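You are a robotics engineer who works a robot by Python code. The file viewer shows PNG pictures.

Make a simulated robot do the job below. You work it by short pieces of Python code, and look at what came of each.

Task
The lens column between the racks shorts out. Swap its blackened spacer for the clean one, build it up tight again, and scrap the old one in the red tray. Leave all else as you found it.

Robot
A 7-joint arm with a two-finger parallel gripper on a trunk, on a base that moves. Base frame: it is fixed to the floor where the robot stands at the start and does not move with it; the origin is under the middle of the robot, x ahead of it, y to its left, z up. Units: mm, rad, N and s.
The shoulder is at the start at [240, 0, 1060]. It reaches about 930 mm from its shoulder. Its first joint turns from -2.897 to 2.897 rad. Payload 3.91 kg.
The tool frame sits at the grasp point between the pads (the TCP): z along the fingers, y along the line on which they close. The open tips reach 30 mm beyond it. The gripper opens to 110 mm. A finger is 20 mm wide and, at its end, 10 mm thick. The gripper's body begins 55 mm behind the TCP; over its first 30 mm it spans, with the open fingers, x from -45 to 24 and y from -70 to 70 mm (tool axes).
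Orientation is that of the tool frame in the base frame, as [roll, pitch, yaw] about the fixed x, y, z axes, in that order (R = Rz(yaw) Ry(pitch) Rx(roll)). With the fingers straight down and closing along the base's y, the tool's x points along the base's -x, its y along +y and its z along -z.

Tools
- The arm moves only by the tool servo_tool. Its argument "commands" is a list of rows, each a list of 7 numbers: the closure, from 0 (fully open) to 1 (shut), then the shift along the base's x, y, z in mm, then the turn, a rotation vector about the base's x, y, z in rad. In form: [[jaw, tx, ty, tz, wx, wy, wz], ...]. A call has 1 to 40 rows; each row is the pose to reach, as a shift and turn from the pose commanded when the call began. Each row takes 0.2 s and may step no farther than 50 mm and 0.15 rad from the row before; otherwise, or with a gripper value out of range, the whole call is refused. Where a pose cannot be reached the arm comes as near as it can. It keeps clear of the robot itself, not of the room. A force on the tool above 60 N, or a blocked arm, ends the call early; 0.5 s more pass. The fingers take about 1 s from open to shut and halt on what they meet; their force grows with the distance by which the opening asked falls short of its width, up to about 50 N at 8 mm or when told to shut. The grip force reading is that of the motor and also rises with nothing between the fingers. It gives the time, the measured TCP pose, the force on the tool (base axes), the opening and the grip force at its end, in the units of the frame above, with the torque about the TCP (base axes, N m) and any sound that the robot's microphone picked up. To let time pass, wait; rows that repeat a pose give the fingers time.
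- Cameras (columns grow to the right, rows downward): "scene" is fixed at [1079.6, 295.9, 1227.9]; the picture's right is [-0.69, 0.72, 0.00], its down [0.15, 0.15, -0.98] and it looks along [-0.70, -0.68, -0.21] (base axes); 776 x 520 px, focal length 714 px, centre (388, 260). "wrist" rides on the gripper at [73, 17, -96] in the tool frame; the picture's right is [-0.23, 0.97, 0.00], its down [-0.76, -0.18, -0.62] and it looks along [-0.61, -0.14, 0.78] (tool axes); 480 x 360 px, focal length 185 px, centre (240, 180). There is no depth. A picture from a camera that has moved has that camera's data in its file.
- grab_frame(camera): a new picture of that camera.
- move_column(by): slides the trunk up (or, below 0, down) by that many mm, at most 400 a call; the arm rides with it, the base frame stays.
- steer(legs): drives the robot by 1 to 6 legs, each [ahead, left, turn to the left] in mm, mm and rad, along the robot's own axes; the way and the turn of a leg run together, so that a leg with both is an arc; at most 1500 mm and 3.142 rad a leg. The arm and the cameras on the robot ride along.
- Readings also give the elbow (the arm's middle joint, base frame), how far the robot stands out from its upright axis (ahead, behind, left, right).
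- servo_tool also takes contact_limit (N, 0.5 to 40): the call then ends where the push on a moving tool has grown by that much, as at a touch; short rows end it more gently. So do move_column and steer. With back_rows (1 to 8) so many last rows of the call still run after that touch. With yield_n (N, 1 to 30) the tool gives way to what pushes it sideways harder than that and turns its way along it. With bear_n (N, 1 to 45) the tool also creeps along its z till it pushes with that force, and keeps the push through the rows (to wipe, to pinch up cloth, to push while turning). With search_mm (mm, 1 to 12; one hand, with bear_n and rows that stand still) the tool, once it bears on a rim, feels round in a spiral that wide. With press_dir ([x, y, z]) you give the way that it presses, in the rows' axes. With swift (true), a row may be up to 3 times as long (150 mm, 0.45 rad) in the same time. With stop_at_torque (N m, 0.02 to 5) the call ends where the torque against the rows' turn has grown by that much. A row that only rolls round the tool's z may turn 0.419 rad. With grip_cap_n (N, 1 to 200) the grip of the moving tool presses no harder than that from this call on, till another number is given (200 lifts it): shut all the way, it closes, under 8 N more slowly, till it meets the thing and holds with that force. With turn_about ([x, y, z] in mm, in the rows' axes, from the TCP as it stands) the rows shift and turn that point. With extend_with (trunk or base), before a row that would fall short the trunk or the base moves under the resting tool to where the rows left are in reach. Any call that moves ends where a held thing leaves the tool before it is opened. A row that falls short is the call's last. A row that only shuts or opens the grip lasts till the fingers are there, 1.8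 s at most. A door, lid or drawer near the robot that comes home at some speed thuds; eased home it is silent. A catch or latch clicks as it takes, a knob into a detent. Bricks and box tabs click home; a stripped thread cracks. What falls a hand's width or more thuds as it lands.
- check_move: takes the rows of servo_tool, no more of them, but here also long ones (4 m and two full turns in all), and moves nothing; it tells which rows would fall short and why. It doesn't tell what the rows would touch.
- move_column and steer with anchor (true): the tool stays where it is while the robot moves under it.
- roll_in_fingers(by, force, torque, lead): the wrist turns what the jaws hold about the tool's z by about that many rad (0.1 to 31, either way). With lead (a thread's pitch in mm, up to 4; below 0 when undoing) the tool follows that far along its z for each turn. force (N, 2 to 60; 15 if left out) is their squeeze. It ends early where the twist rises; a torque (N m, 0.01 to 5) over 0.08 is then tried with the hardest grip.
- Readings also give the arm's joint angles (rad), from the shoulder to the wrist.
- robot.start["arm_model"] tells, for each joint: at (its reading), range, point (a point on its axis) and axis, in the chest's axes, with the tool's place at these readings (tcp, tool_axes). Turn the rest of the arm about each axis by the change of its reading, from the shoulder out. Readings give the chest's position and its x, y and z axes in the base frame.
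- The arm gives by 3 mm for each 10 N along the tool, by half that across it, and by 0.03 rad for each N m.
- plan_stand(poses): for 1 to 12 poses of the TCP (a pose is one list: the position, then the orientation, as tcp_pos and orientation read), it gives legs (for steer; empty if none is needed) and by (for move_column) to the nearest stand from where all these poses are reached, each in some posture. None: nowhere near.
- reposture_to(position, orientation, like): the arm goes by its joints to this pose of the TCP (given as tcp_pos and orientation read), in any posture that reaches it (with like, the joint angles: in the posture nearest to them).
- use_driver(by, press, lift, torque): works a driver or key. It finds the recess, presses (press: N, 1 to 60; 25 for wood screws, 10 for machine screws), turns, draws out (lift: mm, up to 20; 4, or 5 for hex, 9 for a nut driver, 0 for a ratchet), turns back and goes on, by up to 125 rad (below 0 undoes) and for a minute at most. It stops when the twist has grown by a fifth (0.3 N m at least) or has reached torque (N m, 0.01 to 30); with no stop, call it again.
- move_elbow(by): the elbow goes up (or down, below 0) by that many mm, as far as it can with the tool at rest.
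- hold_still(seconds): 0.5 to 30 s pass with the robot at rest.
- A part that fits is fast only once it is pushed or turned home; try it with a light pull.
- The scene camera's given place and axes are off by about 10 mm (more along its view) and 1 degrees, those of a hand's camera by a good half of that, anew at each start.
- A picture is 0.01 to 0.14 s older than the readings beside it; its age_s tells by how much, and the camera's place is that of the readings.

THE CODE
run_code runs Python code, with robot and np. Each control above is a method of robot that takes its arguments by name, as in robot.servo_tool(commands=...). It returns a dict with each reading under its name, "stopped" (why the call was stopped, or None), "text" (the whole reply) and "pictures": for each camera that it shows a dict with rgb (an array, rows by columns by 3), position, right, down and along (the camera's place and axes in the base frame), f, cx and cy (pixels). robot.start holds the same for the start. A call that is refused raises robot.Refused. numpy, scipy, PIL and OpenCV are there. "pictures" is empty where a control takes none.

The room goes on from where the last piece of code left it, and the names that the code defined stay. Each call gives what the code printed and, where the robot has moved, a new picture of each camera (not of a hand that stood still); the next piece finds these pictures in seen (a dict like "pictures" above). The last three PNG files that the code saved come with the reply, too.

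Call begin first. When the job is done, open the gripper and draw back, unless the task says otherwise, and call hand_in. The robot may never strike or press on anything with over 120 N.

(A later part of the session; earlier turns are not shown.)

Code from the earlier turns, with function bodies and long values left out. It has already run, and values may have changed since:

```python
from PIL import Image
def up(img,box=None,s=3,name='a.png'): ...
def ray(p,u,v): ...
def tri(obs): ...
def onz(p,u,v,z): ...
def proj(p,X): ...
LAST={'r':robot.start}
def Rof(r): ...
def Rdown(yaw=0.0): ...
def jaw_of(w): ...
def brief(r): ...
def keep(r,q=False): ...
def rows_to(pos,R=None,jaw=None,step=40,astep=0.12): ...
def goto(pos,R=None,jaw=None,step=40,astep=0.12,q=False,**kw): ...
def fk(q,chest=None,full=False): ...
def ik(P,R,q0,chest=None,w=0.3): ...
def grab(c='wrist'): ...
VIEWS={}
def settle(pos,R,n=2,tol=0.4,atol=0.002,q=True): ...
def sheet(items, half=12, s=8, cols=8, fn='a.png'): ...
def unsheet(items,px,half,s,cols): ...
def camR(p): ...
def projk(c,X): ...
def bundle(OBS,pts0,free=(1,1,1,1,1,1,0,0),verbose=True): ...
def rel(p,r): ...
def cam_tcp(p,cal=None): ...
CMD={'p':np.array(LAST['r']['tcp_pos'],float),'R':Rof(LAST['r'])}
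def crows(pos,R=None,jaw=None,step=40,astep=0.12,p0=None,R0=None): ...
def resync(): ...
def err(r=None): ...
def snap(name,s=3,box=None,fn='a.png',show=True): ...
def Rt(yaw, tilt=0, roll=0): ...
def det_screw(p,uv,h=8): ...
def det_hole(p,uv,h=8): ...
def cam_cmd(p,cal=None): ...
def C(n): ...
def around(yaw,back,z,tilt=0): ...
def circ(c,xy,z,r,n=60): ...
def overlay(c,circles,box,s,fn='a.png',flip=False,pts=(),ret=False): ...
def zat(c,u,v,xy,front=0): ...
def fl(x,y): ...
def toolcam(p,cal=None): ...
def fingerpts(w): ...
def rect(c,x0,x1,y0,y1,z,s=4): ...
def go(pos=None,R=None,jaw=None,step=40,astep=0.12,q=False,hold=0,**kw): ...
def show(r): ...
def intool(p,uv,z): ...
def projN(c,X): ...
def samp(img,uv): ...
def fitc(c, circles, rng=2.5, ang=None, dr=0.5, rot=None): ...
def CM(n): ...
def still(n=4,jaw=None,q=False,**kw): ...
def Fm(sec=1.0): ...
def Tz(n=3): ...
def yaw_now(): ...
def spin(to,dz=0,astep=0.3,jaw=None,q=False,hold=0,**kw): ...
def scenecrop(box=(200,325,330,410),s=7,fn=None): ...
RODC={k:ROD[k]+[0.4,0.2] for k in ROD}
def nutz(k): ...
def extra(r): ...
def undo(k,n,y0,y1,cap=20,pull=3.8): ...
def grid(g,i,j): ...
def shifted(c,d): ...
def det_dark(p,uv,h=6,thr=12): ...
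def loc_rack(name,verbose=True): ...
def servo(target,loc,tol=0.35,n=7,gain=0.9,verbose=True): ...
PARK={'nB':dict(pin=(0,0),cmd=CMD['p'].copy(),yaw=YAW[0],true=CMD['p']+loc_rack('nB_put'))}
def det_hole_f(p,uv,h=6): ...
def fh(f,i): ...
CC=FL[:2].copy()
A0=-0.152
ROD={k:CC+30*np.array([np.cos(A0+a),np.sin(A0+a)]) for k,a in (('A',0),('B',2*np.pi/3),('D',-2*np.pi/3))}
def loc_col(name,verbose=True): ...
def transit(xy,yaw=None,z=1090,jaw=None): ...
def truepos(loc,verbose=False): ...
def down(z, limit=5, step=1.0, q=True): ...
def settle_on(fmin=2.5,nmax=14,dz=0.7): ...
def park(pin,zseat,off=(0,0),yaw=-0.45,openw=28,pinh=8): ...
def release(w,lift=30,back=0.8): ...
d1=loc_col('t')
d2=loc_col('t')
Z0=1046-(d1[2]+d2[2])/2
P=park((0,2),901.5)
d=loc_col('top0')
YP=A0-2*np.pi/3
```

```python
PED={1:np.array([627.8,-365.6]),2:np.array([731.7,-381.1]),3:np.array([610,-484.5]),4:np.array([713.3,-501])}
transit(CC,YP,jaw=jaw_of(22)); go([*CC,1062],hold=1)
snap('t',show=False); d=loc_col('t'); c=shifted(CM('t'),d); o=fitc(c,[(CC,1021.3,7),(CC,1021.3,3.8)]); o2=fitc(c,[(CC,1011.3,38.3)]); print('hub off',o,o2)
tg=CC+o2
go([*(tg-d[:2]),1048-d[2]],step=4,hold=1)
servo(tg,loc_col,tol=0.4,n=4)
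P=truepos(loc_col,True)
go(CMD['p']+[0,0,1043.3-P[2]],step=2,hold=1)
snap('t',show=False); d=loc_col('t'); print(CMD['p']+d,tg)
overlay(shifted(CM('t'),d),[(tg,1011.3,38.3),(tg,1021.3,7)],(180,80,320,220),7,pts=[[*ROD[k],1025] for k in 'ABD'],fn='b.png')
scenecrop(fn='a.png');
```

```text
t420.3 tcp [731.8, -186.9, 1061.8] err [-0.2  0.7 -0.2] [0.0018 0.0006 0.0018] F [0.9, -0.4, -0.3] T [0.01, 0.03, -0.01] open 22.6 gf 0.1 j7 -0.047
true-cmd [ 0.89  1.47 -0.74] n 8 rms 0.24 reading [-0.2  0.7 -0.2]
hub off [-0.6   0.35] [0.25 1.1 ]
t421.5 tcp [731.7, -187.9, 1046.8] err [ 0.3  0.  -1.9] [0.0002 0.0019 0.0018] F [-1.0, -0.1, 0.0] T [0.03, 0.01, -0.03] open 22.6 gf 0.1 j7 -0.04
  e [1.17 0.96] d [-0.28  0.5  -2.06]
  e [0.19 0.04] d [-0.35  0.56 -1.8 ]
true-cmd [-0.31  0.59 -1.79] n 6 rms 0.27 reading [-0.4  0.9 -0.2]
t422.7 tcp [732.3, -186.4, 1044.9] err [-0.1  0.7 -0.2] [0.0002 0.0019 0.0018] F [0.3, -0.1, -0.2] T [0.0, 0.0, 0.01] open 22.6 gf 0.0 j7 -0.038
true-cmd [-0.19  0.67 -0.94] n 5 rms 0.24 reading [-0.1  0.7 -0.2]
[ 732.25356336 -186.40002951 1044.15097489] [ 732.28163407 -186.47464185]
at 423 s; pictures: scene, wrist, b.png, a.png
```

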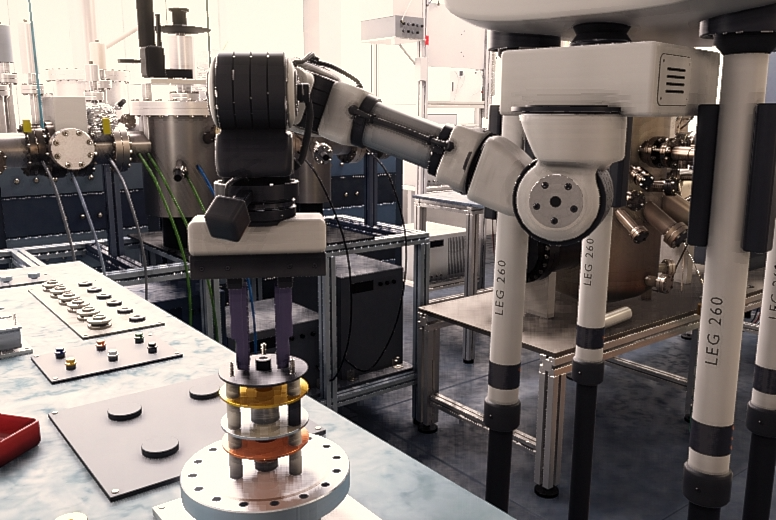

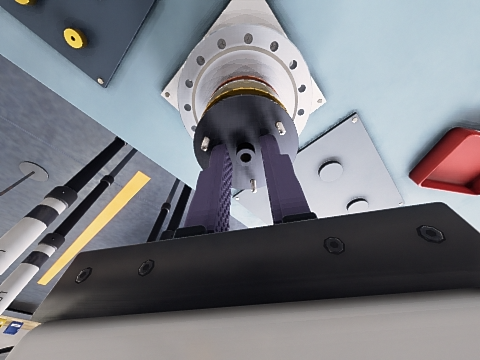

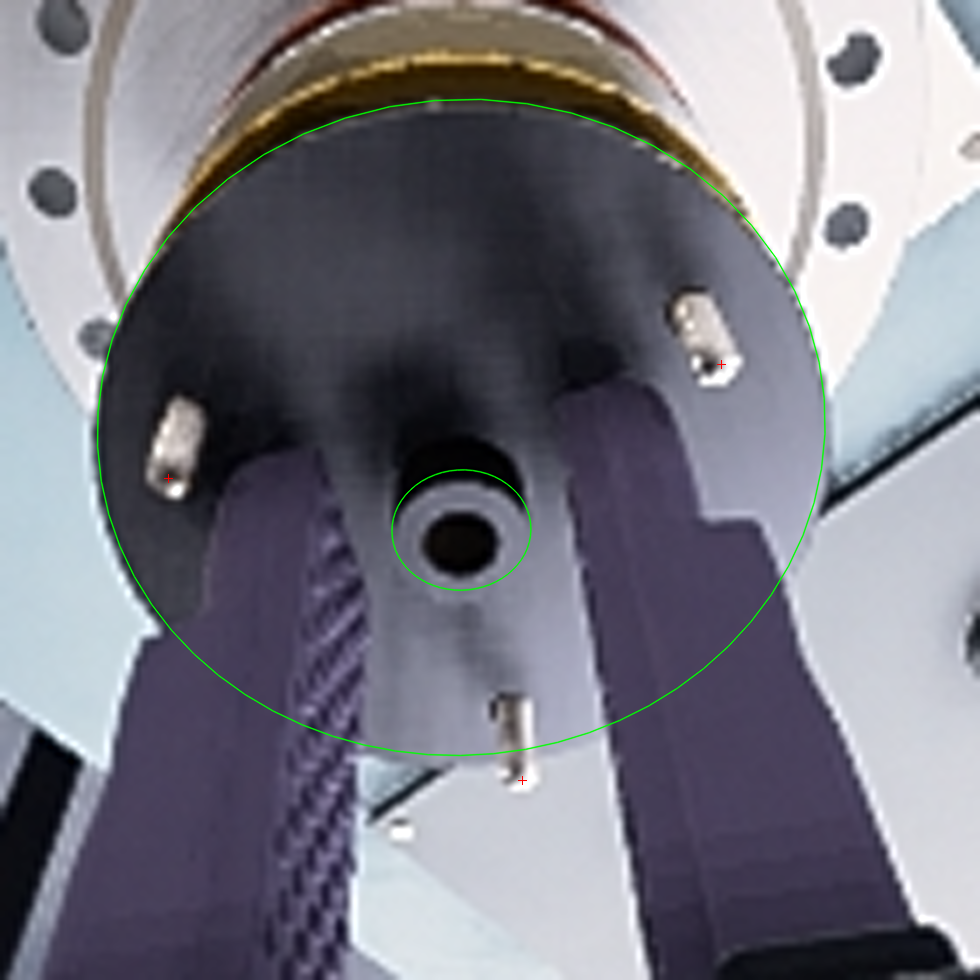

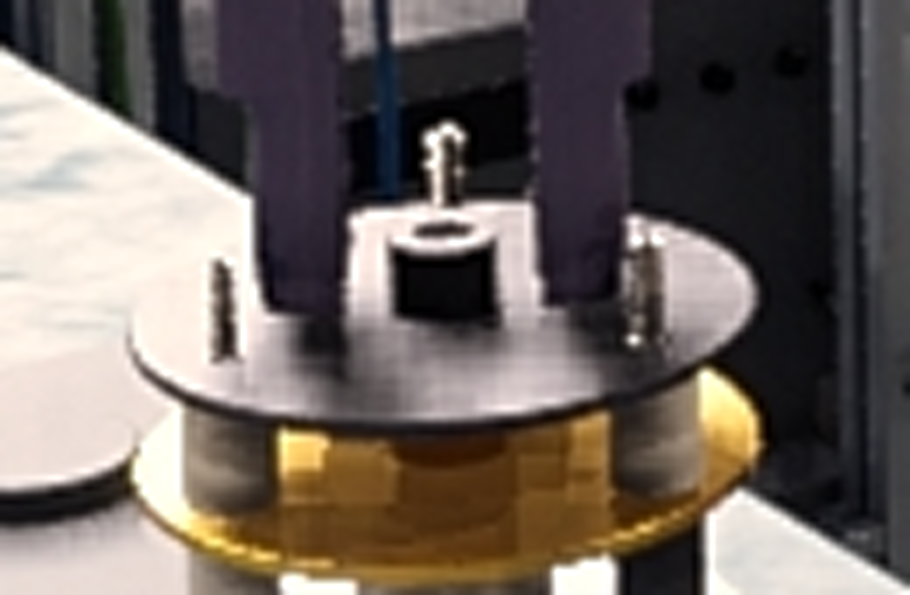

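```python
o=fitc(shifted(CM('t'),d),[(CC,1021.3,7),(CC,1021.3,3.8)]); print(o); tg=CC+o
servo(tg,loc_col,tol=0.35,n=4)
still(5,1.0,grip_cap_n=25)
p=snap('top_grip',show=False); d=loc_col('top_grip'); PARK['top']=dict(true=CMD['p']+d); print(PARK['top'])
r=go(CMD['p']+[0,0,8],step=1,contact_limit=6,hold=1); snap('top_up1',7,(180,80,320,220),'b.png')
if not r['stopped']: r=go(CMD['p']+[0,0,12],step=1,contact_limit=6,hold=1)
snap('top_up2',7,(180,80,320,220),'c.png')
scenecrop((200,305,330,410),fn='a.png');
```

```text
[-0.9  0.2]
  e [-1.1  -0.93] d [-0.22  0.63 -1.01]
  e [-0.41 -0.21] d [ 0.08  0.75 -1.35]
  e [-0.36 -0.46] d [ 0.4   1.18 -0.98]
  e [0.33 0.47] d [ 0.03  0.66 -1.14]
t426.5 tcp [731.2, -188.7, 1044.9] err [ 0.1 -0.6 -0.2] [0.0002 0.0019 0.0018] F [0.27, -0.16, -0.13] T [0.02, 0.0, -0.01] open 13.1 gf 22.3 j7 -0.04
true-cmd [ 0.01  0.11 -1.28] n 6 rms 0.25 reading [ 0.1 -0.6 -0.2]
{'true': array([ 731.07466423, -187.97004348, 1043.81493961])}
t428.5 tcp [731.6, -187.4, 1052.2] err [ 0.5  0.7 -0.9] [0.0018 0.0006 0.0018] F [0.5, 0.2, -1.7] T [0.0, -0.01, 0.03] open 13.1 gf 22.6 j7 -0.044
t431.3 tcp [731.4, -187.0, 1063.9] err [ 0.3  1.1 -1.2] [0.0002 0.0019 0.0018] F [-0.7, 0.8, -1.9] T [0.05, 0.03, 0.02] open 13.1 gf 22.1 j7 -0.049
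at 431 s; pictures: scene, wrist, b.png, c.png, a.png
```

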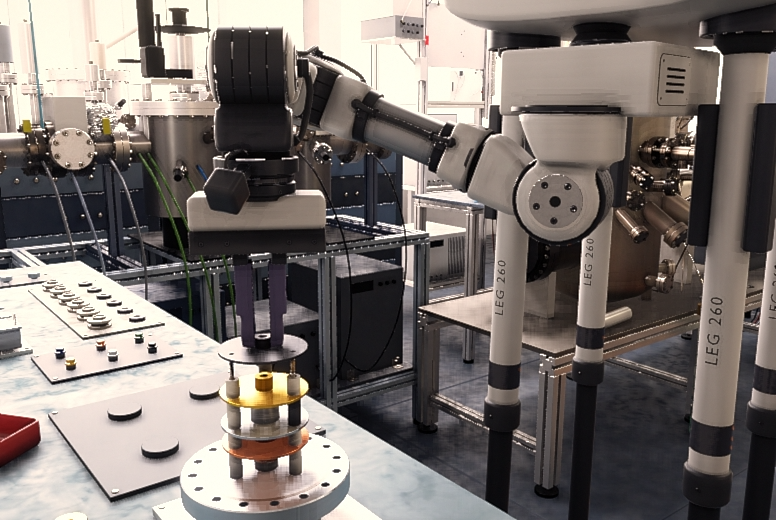

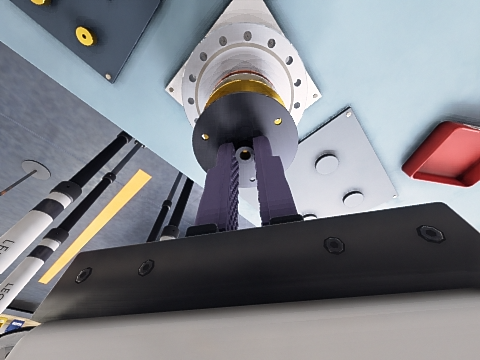

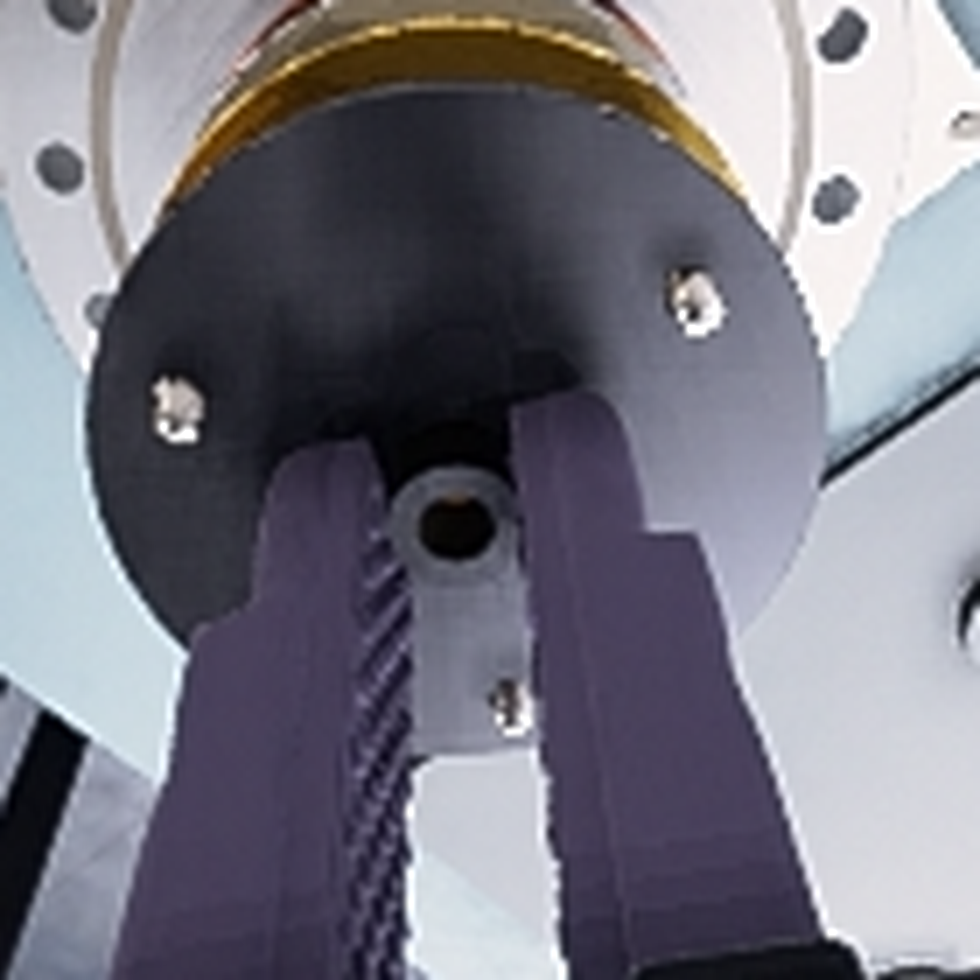

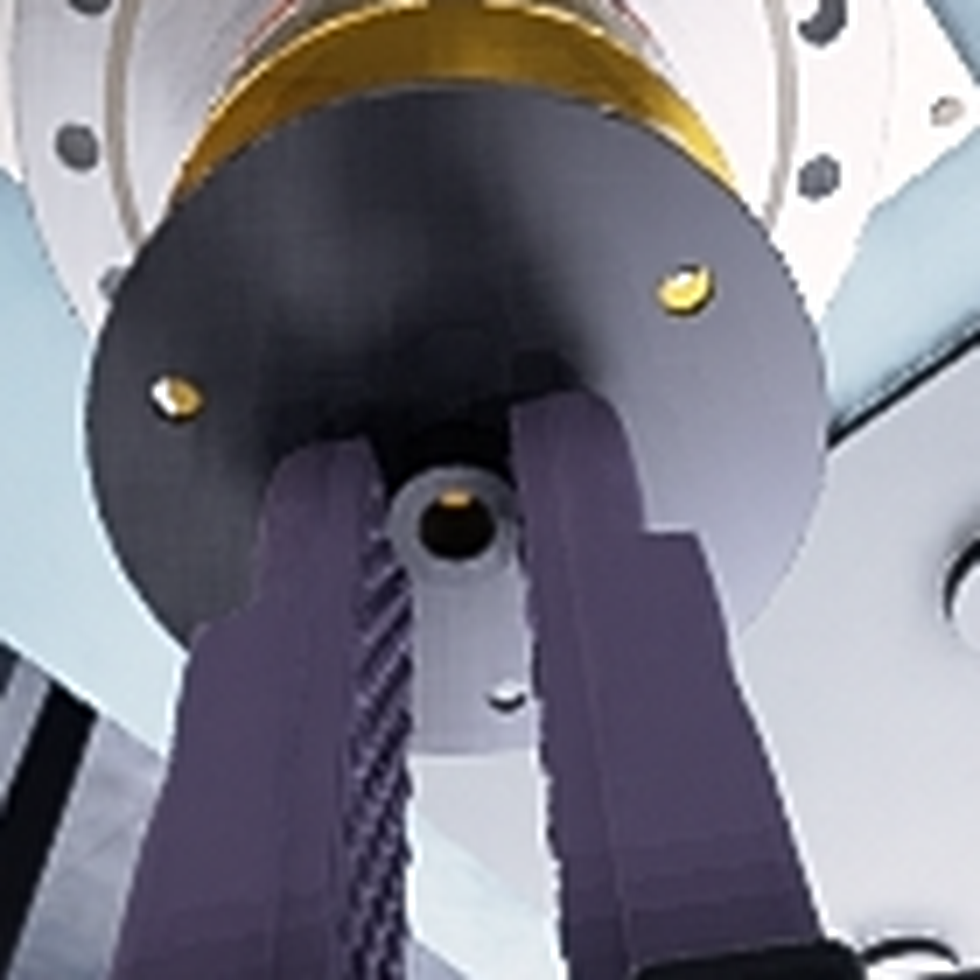

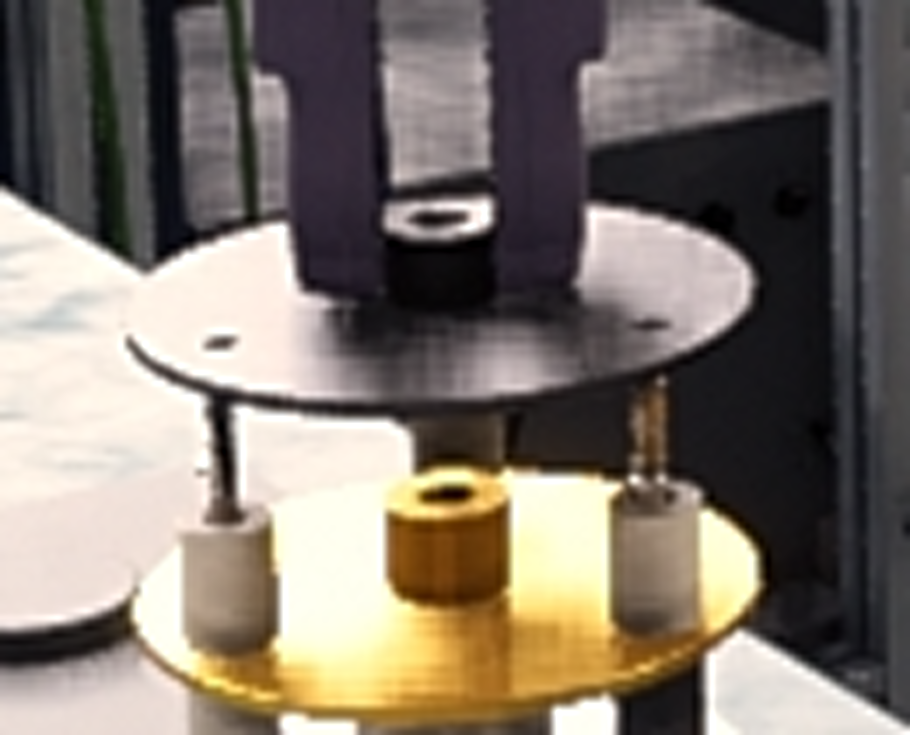

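```python
go(CMD['p']+[0,0,15],step=5,q=True)
def put_plate(k,zs):
    transit(PED[k],None,z=1095); go([*PED[k],zs+40],step=25,q=True); go([*PED[k],zs+8],step=8,hold=1)
    r=down(zs-6,limit=3,q=False); r=settle_on(1.5,8); show(r)
    return np.array(r['tcp_pos'])
P=put_plate(1,907.5); PARK['top']['ped']=P; PARK['top']['pedcmd']=CMD['p'].copy()
snap('top_put',5,(140,50,360,220),'b.png'); scenecrop((130,330,290,440),6,fn='a.png');
```

```text
t437.5 tcp [629.0, -365.8, 914.5] err [ 1.2 -0.2 -1. ] [0.0002 0.0019 0.0018] F [1.1, 0.7, -2.1] T [0.02, -0.02, 0.01] open 13.1 gf 22.2 j7 -0.443
t439.8 tcp [628.4, -366.2, 910.4] err [ 0.6 -0.6 -1. ] [0.0002 0.0019 0.0018] F [-0.2, 0.3, -0.2] T [-0.03, -0.01, -0.01] open 13.1 gf 22.0 j7 -0.443
    > stopped in row 9: the force on the tool changed by as much as was asked; the commanded pose now lies on the row's line, as far along as the tool got
t441.1 tcp [627.9, -366.6, 910.3] err [ 0.1 -1.   0.3] [0.0018 0.0006 0.0018] F [1.0, 0.57, 3.07] T [0.05, 0.03, 0.0] open 13.1 gf 22.3 j7 -0.445
at 441 s; pictures: scene, wrist, b.png, a.png
```

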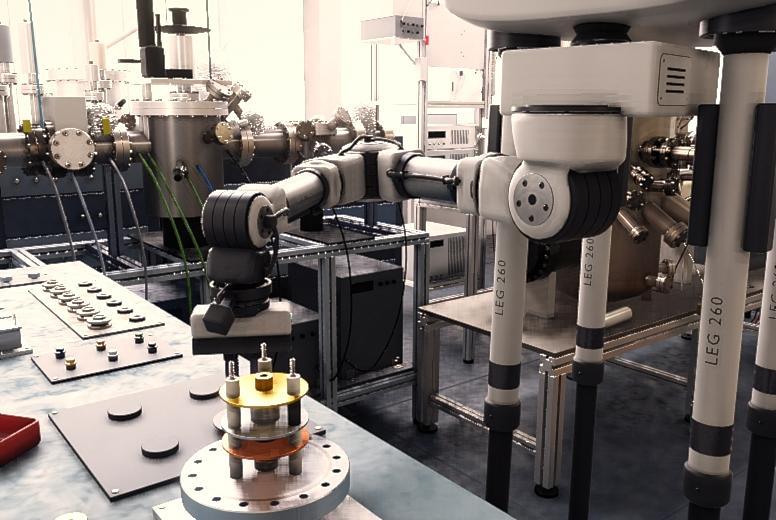

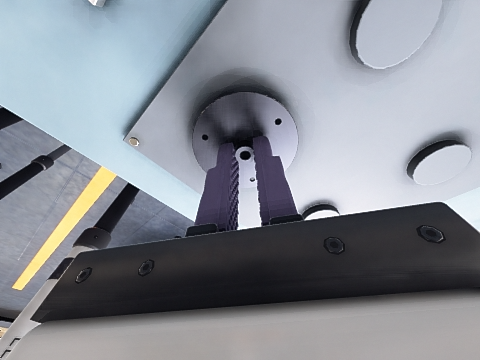

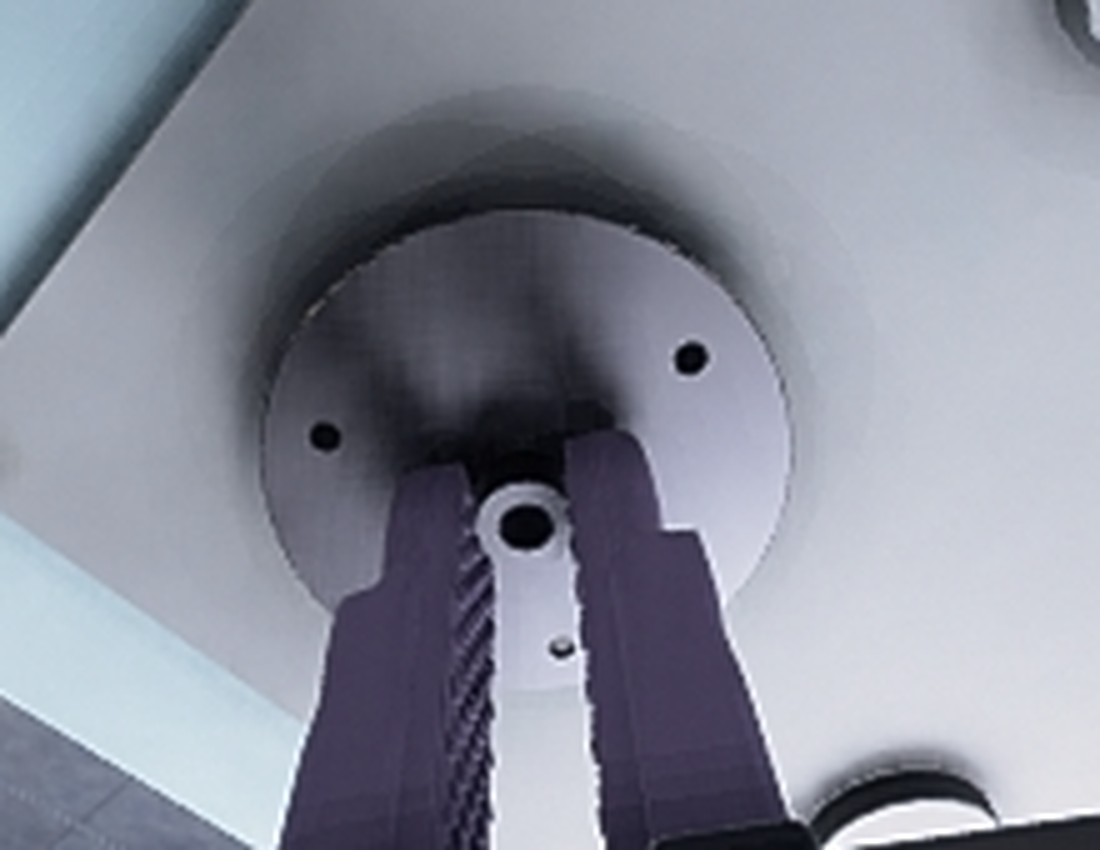

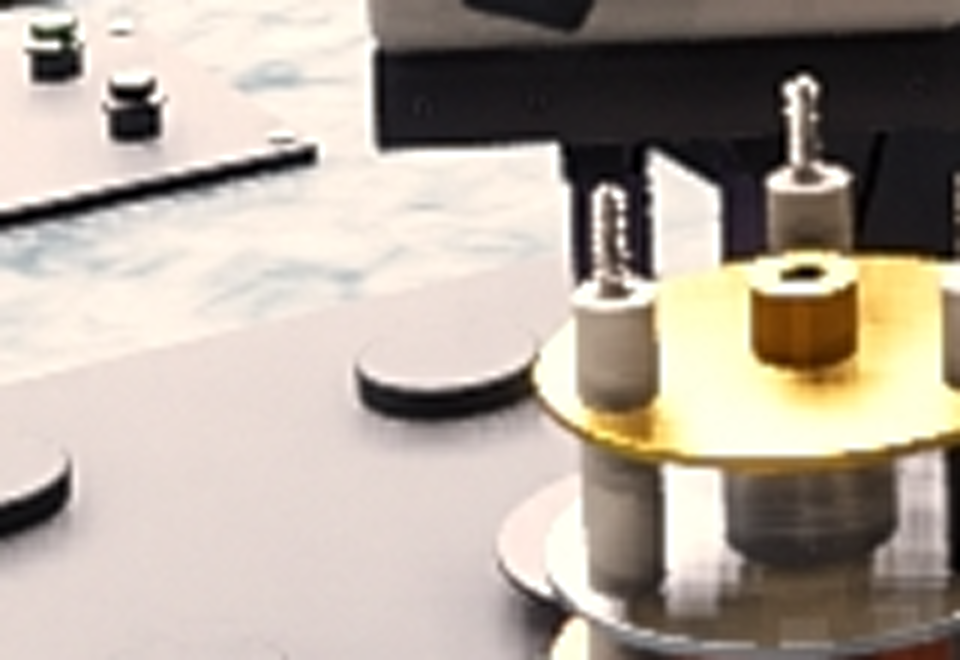

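```python
release(24,30); snap('top_rel',5,(140,50,360,220),'b.png')
YS={'B':A0+2*np.pi/3-np.pi,'A':A0-np.pi,'D':A0-2*np.pi/3}; print(YS)
def goto_rod(k,ztrue,w=22,yaw=None,zhover=1062,off=(0,0)):
    yaw=YS[k] if yaw is None else yaw
    tg=ROD[k]+off
    transit(tg,yaw,jaw=jaw_of(w)); go([*tg,zhover],hold=1,q=True)
    P=truepos(loc_col,True); go(CMD['p']+[*(tg-P[:2]),ztrue+5-P[2]],step=8,hold=1,q=True,contact_limit=6)
    P=truepos(loc_col,True); go(CMD['p']+[*(0.7*(tg-P[:2])),ztrue-P[2]],step=3,hold=1,q=True,contact_limit=6)
    servo(tg,loc_col,tol=0.4,n=4,gain=0.7)
    P=truepos(loc_col,True); print('at',P.round(2),tg.round(2)); return P
P=goto_rod('B',1027.5)
d=loc_col('t');c=shifted(CM('t'),d)
print(fitc(c,[(ROD['B'],1009.3,6)]))
overlay(c,[(ROD[k],z,6) for k in 'ABD' for z in (1009.3,993.3)]+[(CC,1005.3,8),(CC,993.3,38.3)],(190,100,310,220),8,pts=[[*ROD[k],1025] for k in 'ABD'])
```

```text
t444.0 tcp [628.2, -365.3, 939.2] err [ 0.4  0.3 -1.6] [0.0018 0.0006 0.0018] F [0.6, 0.0, 0.1] T [-0.01, -0.02, -0.02] open 24.2 gf 0.0 j7 -0.447
{'B': -1.1991975511965978, 'A': -3.2935926535897933, 'D': -2.2463951023931954}
true-cmd [-0.44  0.25 -1.5 ] n 11 rms 0.16 reading [ 1.  -0.4 -1.7]
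true-cmd [-0.67  0.33 -1.23] n 11 rms 0.17 reading [-1.7  1.1 -2. ]
  e [ 0.25 -0.18] d [-0.85  0.49 -1.91]
true-cmd [-0.85  0.49 -1.91] n 11 rms 0.15 reading [-0.  -0.1 -3.1]
at [ 720.89 -159.45 1026.82] [ 721.14 -159.62]
true-cmd [-0.85  0.49 -1.91] n 11 rms 0.15 reading [-0.  -0.1 -3.1]
[-0.3  -0.25]
at 451 s; pictures: scene, wrist, b.png, a.png
```

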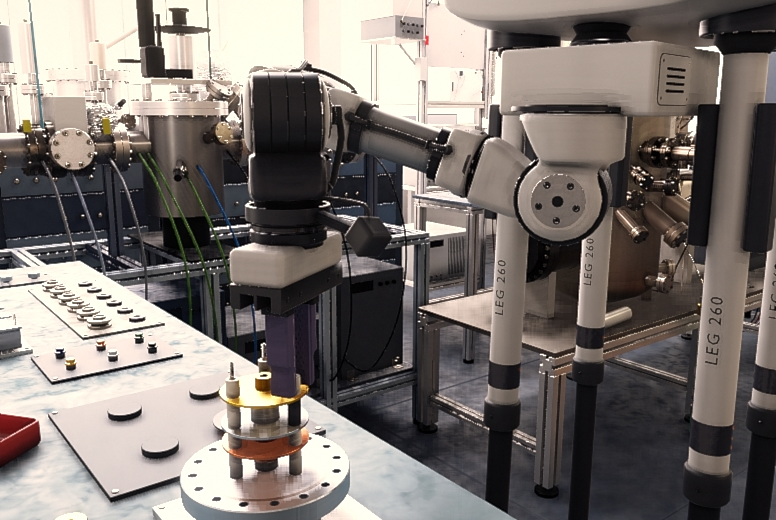

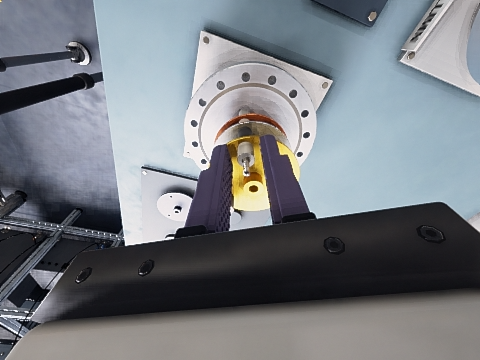

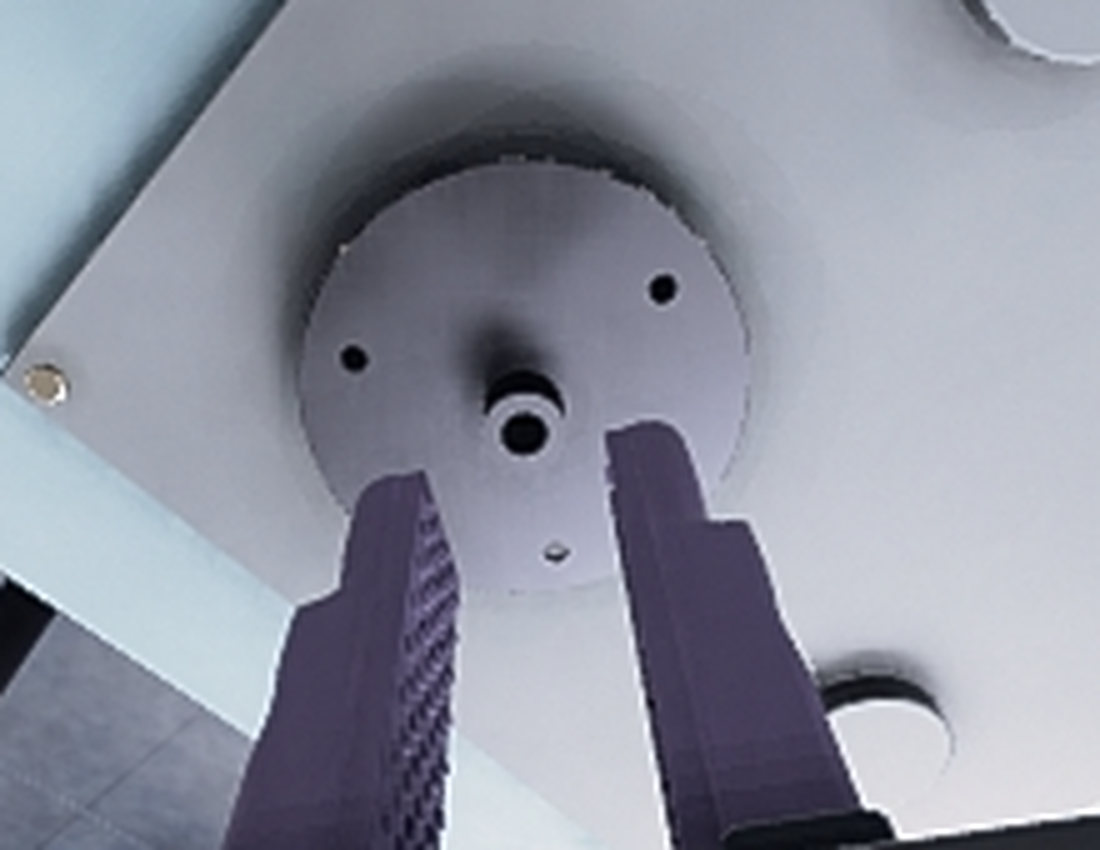

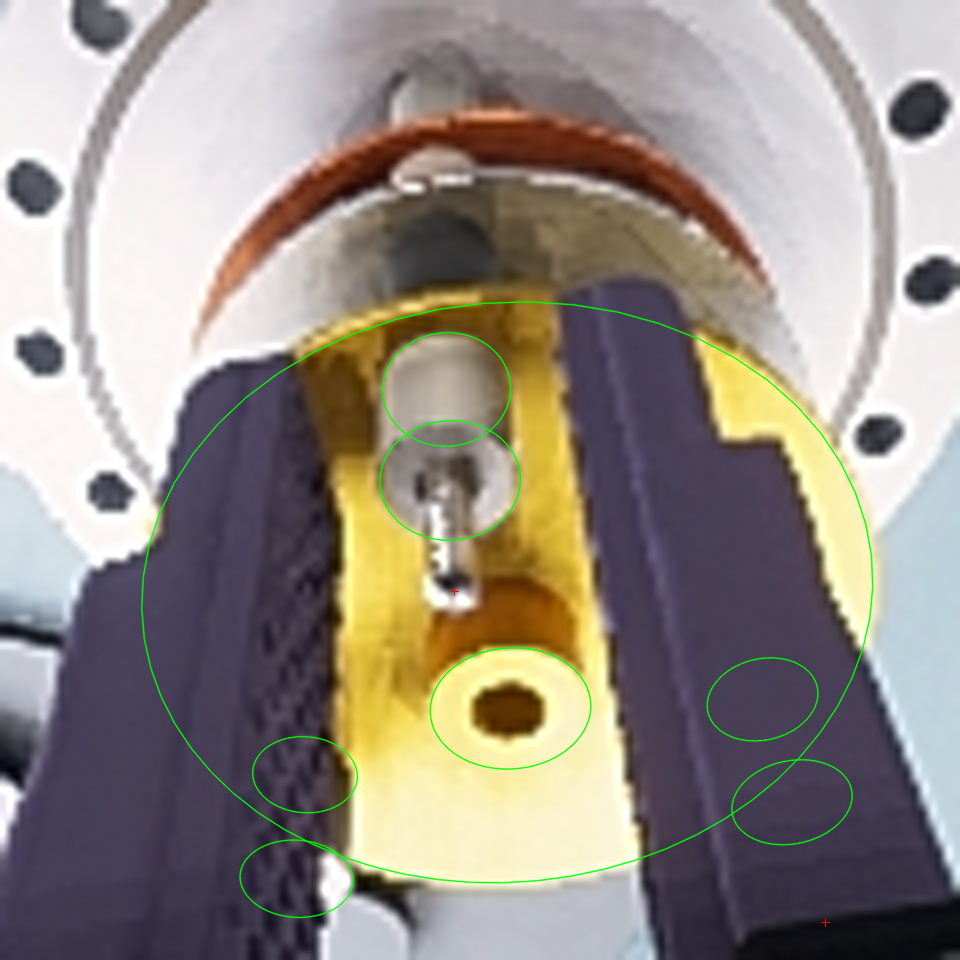

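```python
def lift_off(h,cap=15):
    still(5,1.0,grip_cap_n=cap); w=LAST['r']['opening']
    z=CMD['p'][2]+h
    r=go([*CMD['p'][:2],z],step=1.5,contact_limit=6,hold=1)
    assert not r['stopped'] and abs(r['opening']-w)<1
lift_off(38); snap('sB_off',8,(200,110,300,210),'b.png'); scenecrop((200,305,330,410),fn='a.png')
print(intool(VIEWS['sB_off'],(246,156.5),17.5))
```

```text
t453.4 tcp [721.7, -159.9, 1025.5] err [-0.   0.  -3.2] [0.0022 0.0026 0.0046] F [0.15, -0.11, 0.11] T [0.01, -0.04, -0.02] open 10.5 gf 20.9 j7 -0.991
t459.0 tcp [722.5, -159.4, 1064.0] err [ 0.8  0.5 -2.7] [0.0022 0.0026 0.0046] F [0.8, -0.2, 1.0] T [0.01, -0.02, 0.05] open 10.5 gf 20.6 j7 -1.011
[ 2.72985591  0.60043964 17.5       ]
at 459 s; pictures: scene, wrist, b.png, a.png
```

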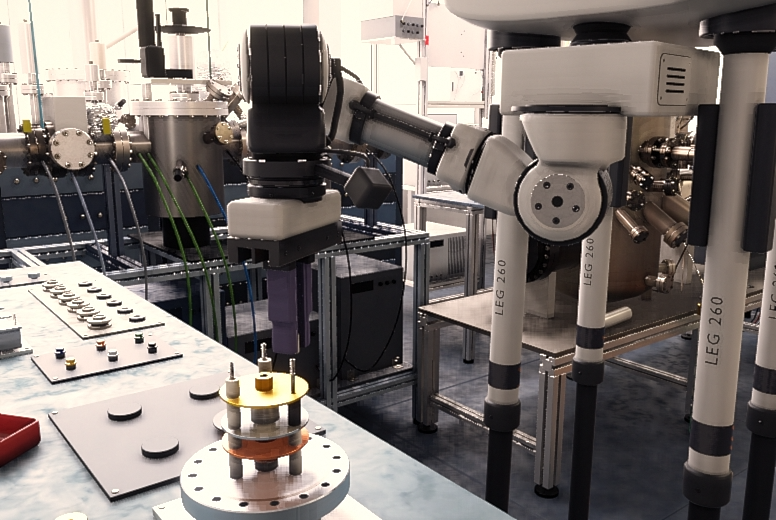

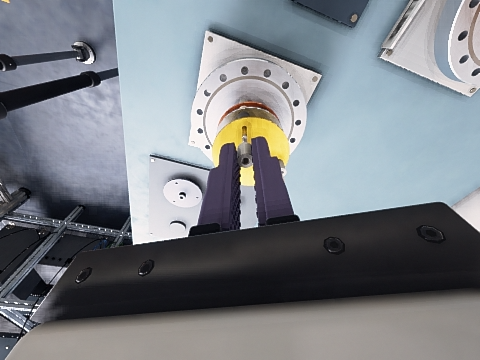

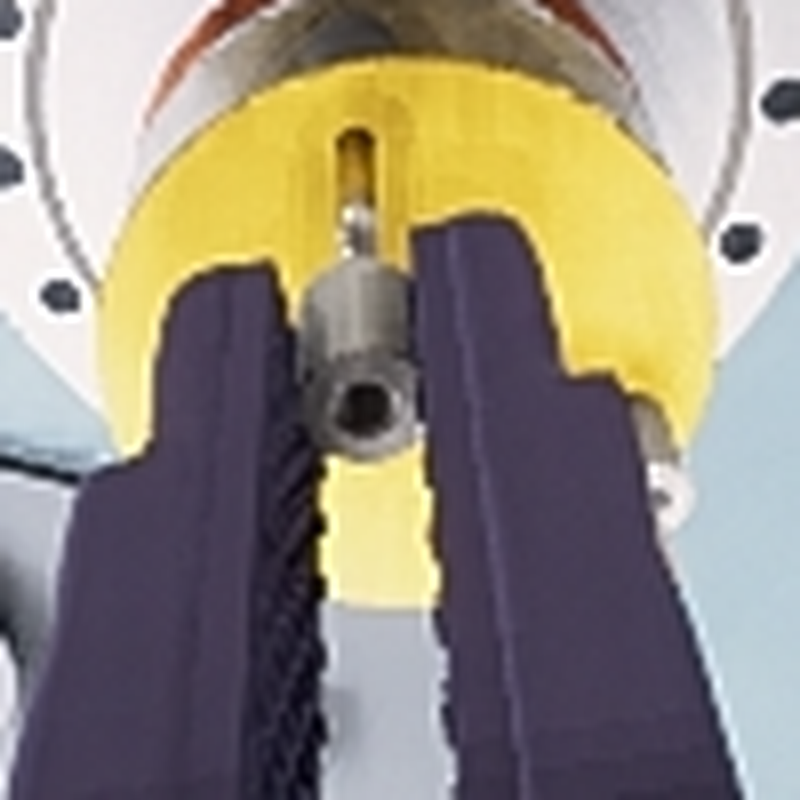

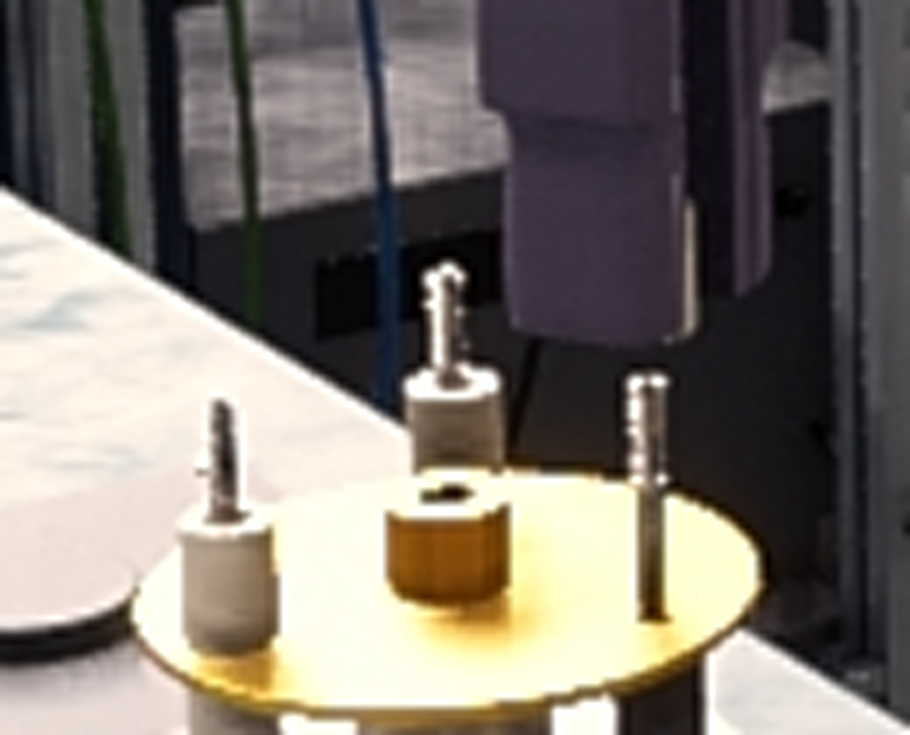

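```python
print(intool(VIEWS['sB_off'],(245.4,160.5),17.5))
P=park((1,0),899.5,yaw=-1.2); PARK['sB']=dict(pin=(1,0),true=P)
release(22); snap('t',6,(160,60,340,200)); loc_rack('t');
```

```text
[-0.28131592 -0.44555949 17.5       ]
true-cmd [ 0.44 -0.07 -1.05] n 7 rms 0.64
  e [-0.46 -0.01] d [ 0.89 -0.06 -0.63]
t468.8 tcp [714.9, -8.1, 899.2] err [-0.6 -0.8 -0. ] [-0.0021 -0.0002  0.0056] F [0.48, -1.74, 2.53] T [-0.06, -0.05, 0.04] open 10.5 gf 20.6 j7 -0.578
at [716.2  -7.2 899.3] seat 899.5
t471.8 tcp [715.4, -8.3, 928.7] err [-0.1 -1.  -1.3] [-0.0002  0.0006  0.0066] F [-0.1, 0.0, 0.4] T [0.01, -0.04, -0.01] open 22.4 gf 0.0 j7 -0.588
true-cmd [ 0.75 -0.08 -1.95] n 8 rms 0.49
at 472 s; pictures: scene, wrist, a.png
```

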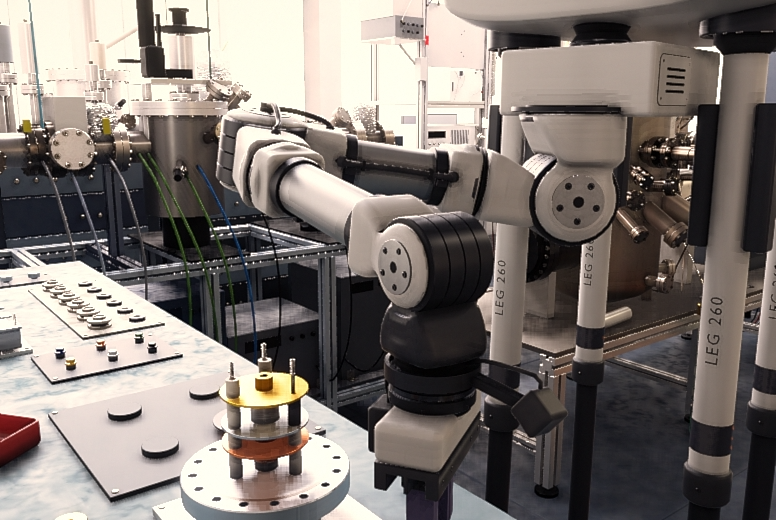

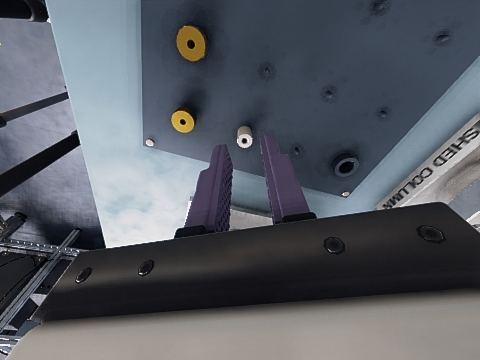

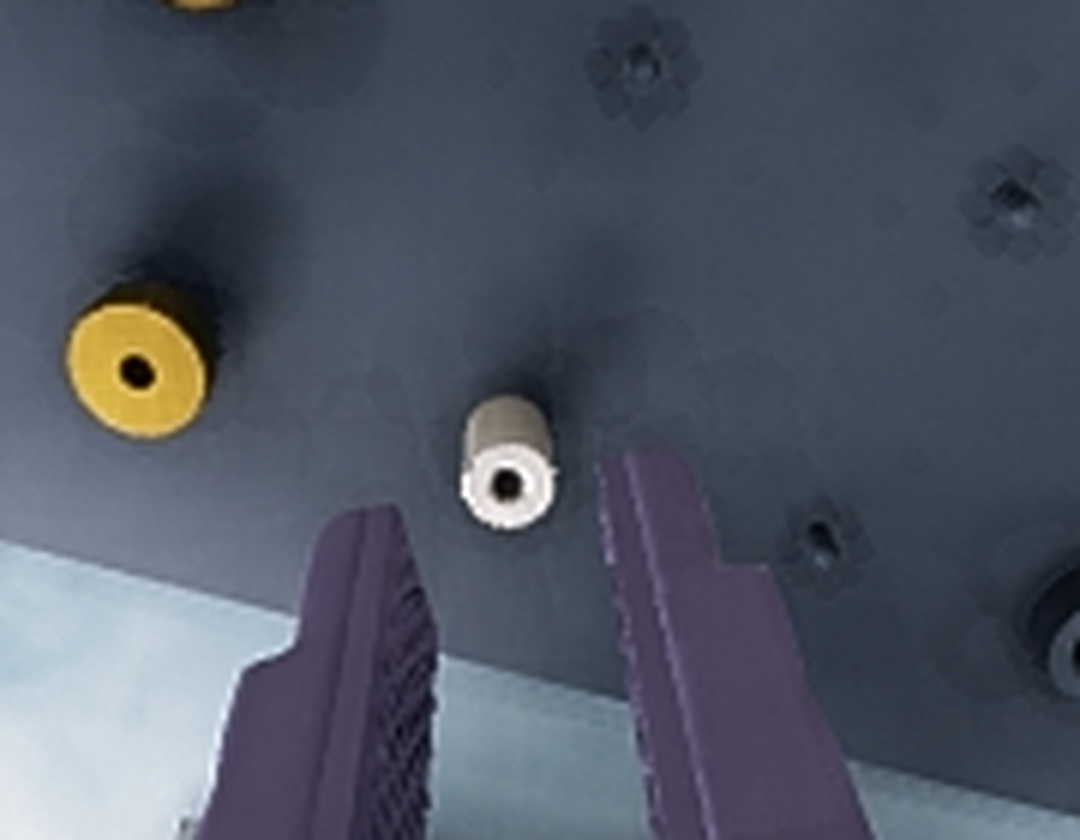

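```python
P=goto_rod('A',1027.5); lift_off(38); snap('sA_off',8,(200,110,300,210),'b.png')
P=park((1,1),899.5,yaw=-1.2); PARK['sA']=dict(pin=(1,1),true=P)
release(22); snap('t',6,(160,60,340,200)); loc_rack('t');
```

```text
true-cmd [ 0.53 -0.45 -2.11] n 10 rms 0.32 reading [ 0.5 -0.5 -3.9]
true-cmd [ 0.87 -0.01 -1.94] n 10 rms 0.33 reading [ 1.  -0.7 -1.2]
  e [ 0.29 -0.62] d [ 0.48  0.48 -1.69]
  e [-0.38  0.21] d [ 0.95  0.08 -2.56]
  e [ 0.23 -0.65] d [ 0.61  0.79 -1.59]
  e [-0.39  0.15] d [ 1.06  0.45 -1.5 ]
true-cmd [ 1.33  0.3  -1.59] n 11 rms 0.37 reading [ 1.  -0.5 -2.1]
at [ 762.07 -192.31 1027.85] [ 761.69 -192.12]
t483.8 tcp [761.7, -193.1, 1027.3] err [ 1.  -0.5 -2.1] [ 0.0026 -0.0004 -0.002 ] F [0.13, 0.0, -0.07] T [-0.03, 0.03, -0.01] open 11.2 gf 19.8 j7 1.0
t489.5 tcp [760.3, -192.4, 1066.2] err [-0.4  0.2 -1.2] [ 0.0024 -0.0014 -0.002 ] F [-0.4, -0.2, -0.4] T [-0.01, 0.02, 0.0] open 11.2 gf 20.2 j7 0.99
true-cmd [ 0.16  1.34 -2.07] n 7 rms 0.48
  e [-0.43  0.09] d [ 0.58  1.25 -1.44]
t501.4 tcp [723.6, 40.7, 900.6] err [ 0.3 -0.1  0.3] [ 0.003   0.0005 -0.0036] F [-0.8, 1.91, 5.59] T [0.05, -0.02, 0.02] open 11.2 gf 19.3 j7 -0.515
at [723.4  41.4 900. ] seat 899.5
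t504.3 tcp [722.9, 41.3, 928.7] err [-0.4  0.5 -2.4] [ 0.003   0.0005 -0.0036] F [0.0, -0.5, 0.3] T [-0.01, -0.02, -0.01] open 22.2 gf 0.1 j7 -0.525
true-cmd [ 0.09 -0.03 -1.97] n 7 rms 0.46
at 504 s; pictures: scene, wrist, b.png, a.png
```

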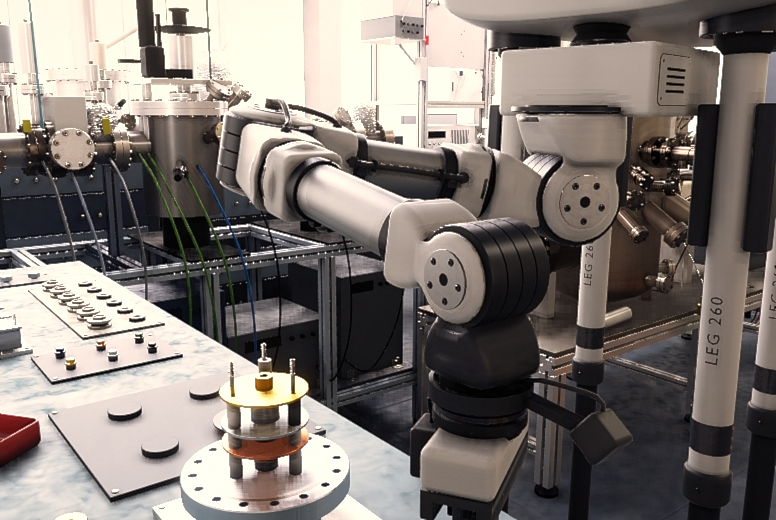

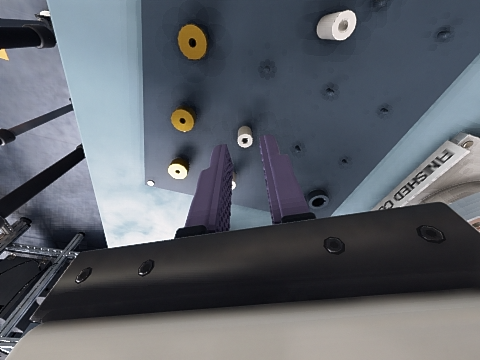

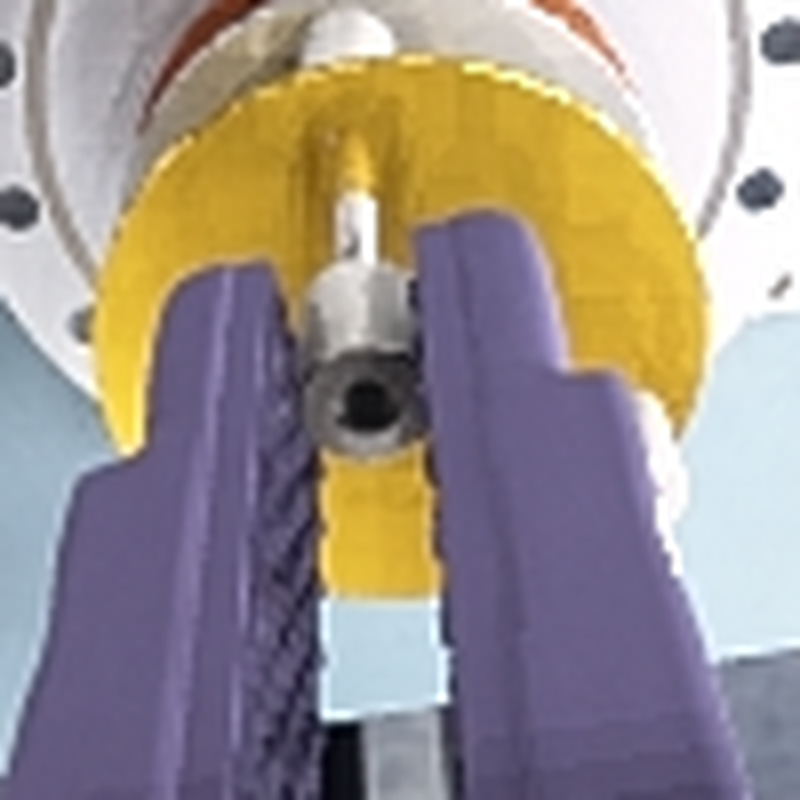

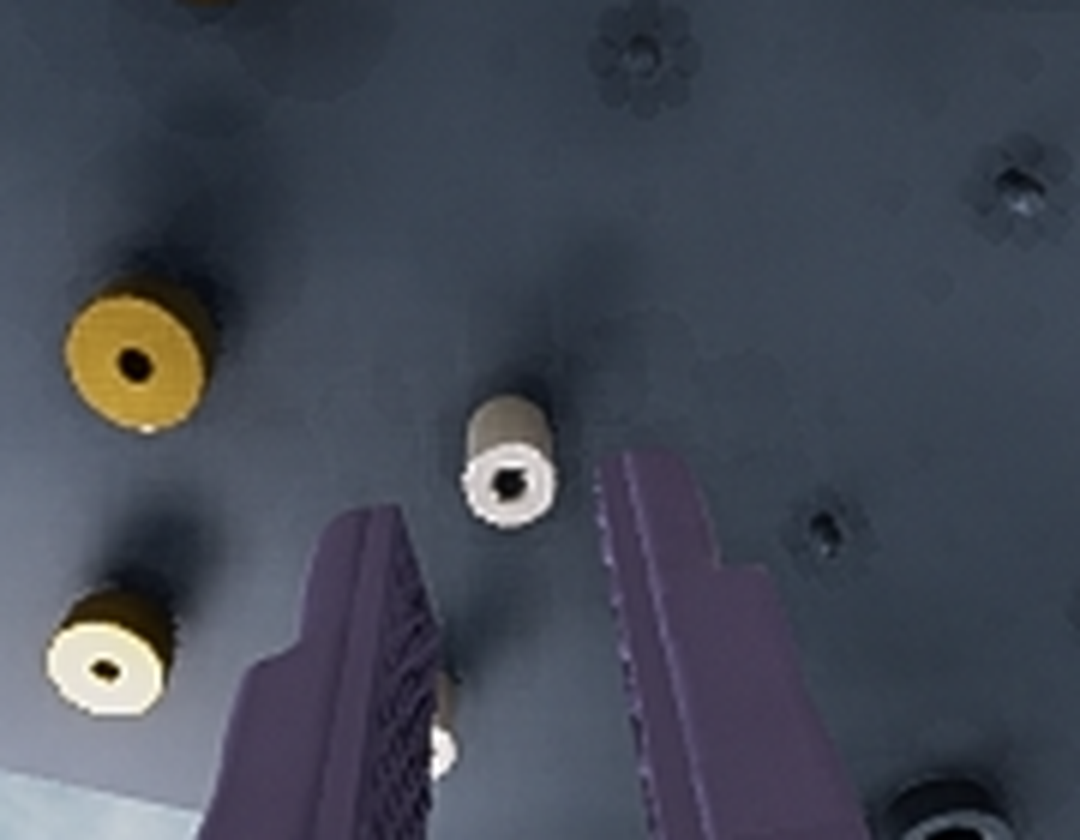

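```python
YS['D']=-5.05
P=goto_rod('D',1027.5); lift_off(38); snap('sD_off',8,(200,110,300,210),'b.png')
P=park((2,0),899.5,yaw=-1.2); PARK['sD']=dict(pin=(2,0),true=P)
release(22); snap('t',6,(160,60,340,200)); loc_rack('t');
```

```text
yaw -4.92 t508.7 tcp [724.5, 39.8, 1087.6] err [ 1.2 -1.  -2.4] [0.0025 0.0021 0.    ] F [0.1, 0.0, 0.1] T [-0.03, 0.01, 0.01] open 22.2 gf 0.1 j7 3.007
    > out of reach, approached as far as the arm can: row 11 (row 11: joint 2, 7 at its end (1 is at the shoulder); short by 1.0 mm and 0.122 rad)
Traceback (most recent call last):
  File "code55", line 3, in <module>
    P=goto_rod('D',1027.5); lift_off(38); snap('sD_off',8,(200,110,300,210),'b.png')
  File "code51", line 7, in goto_rod
    transit(tg,yaw,jaw=jaw_of(w)); go([*tg,zhover],hold=1,q=True)
    ~~~~~~~^^^^^^^^^^^^^^^^^^^^^^
  File "code41", line 22, in transit
    if yaw is not None and abs(yaw-YAW[0])>1e-3: spin(yaw,astep=0.35,q=True,jaw=jaw)
                                                 ~~~~^^^^^^^^^^^^^^^^^^^^^^^^^^^^^^^
  File "code29", line 13, in spin
    if 'out of reach' in r['text']: raise RuntimeError('short')
                                    ^^^^^^^^^^^^^^^^^^^^^^^^^^^
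RuntimeError: short
at 509 s; pictures: scene, wrist
```

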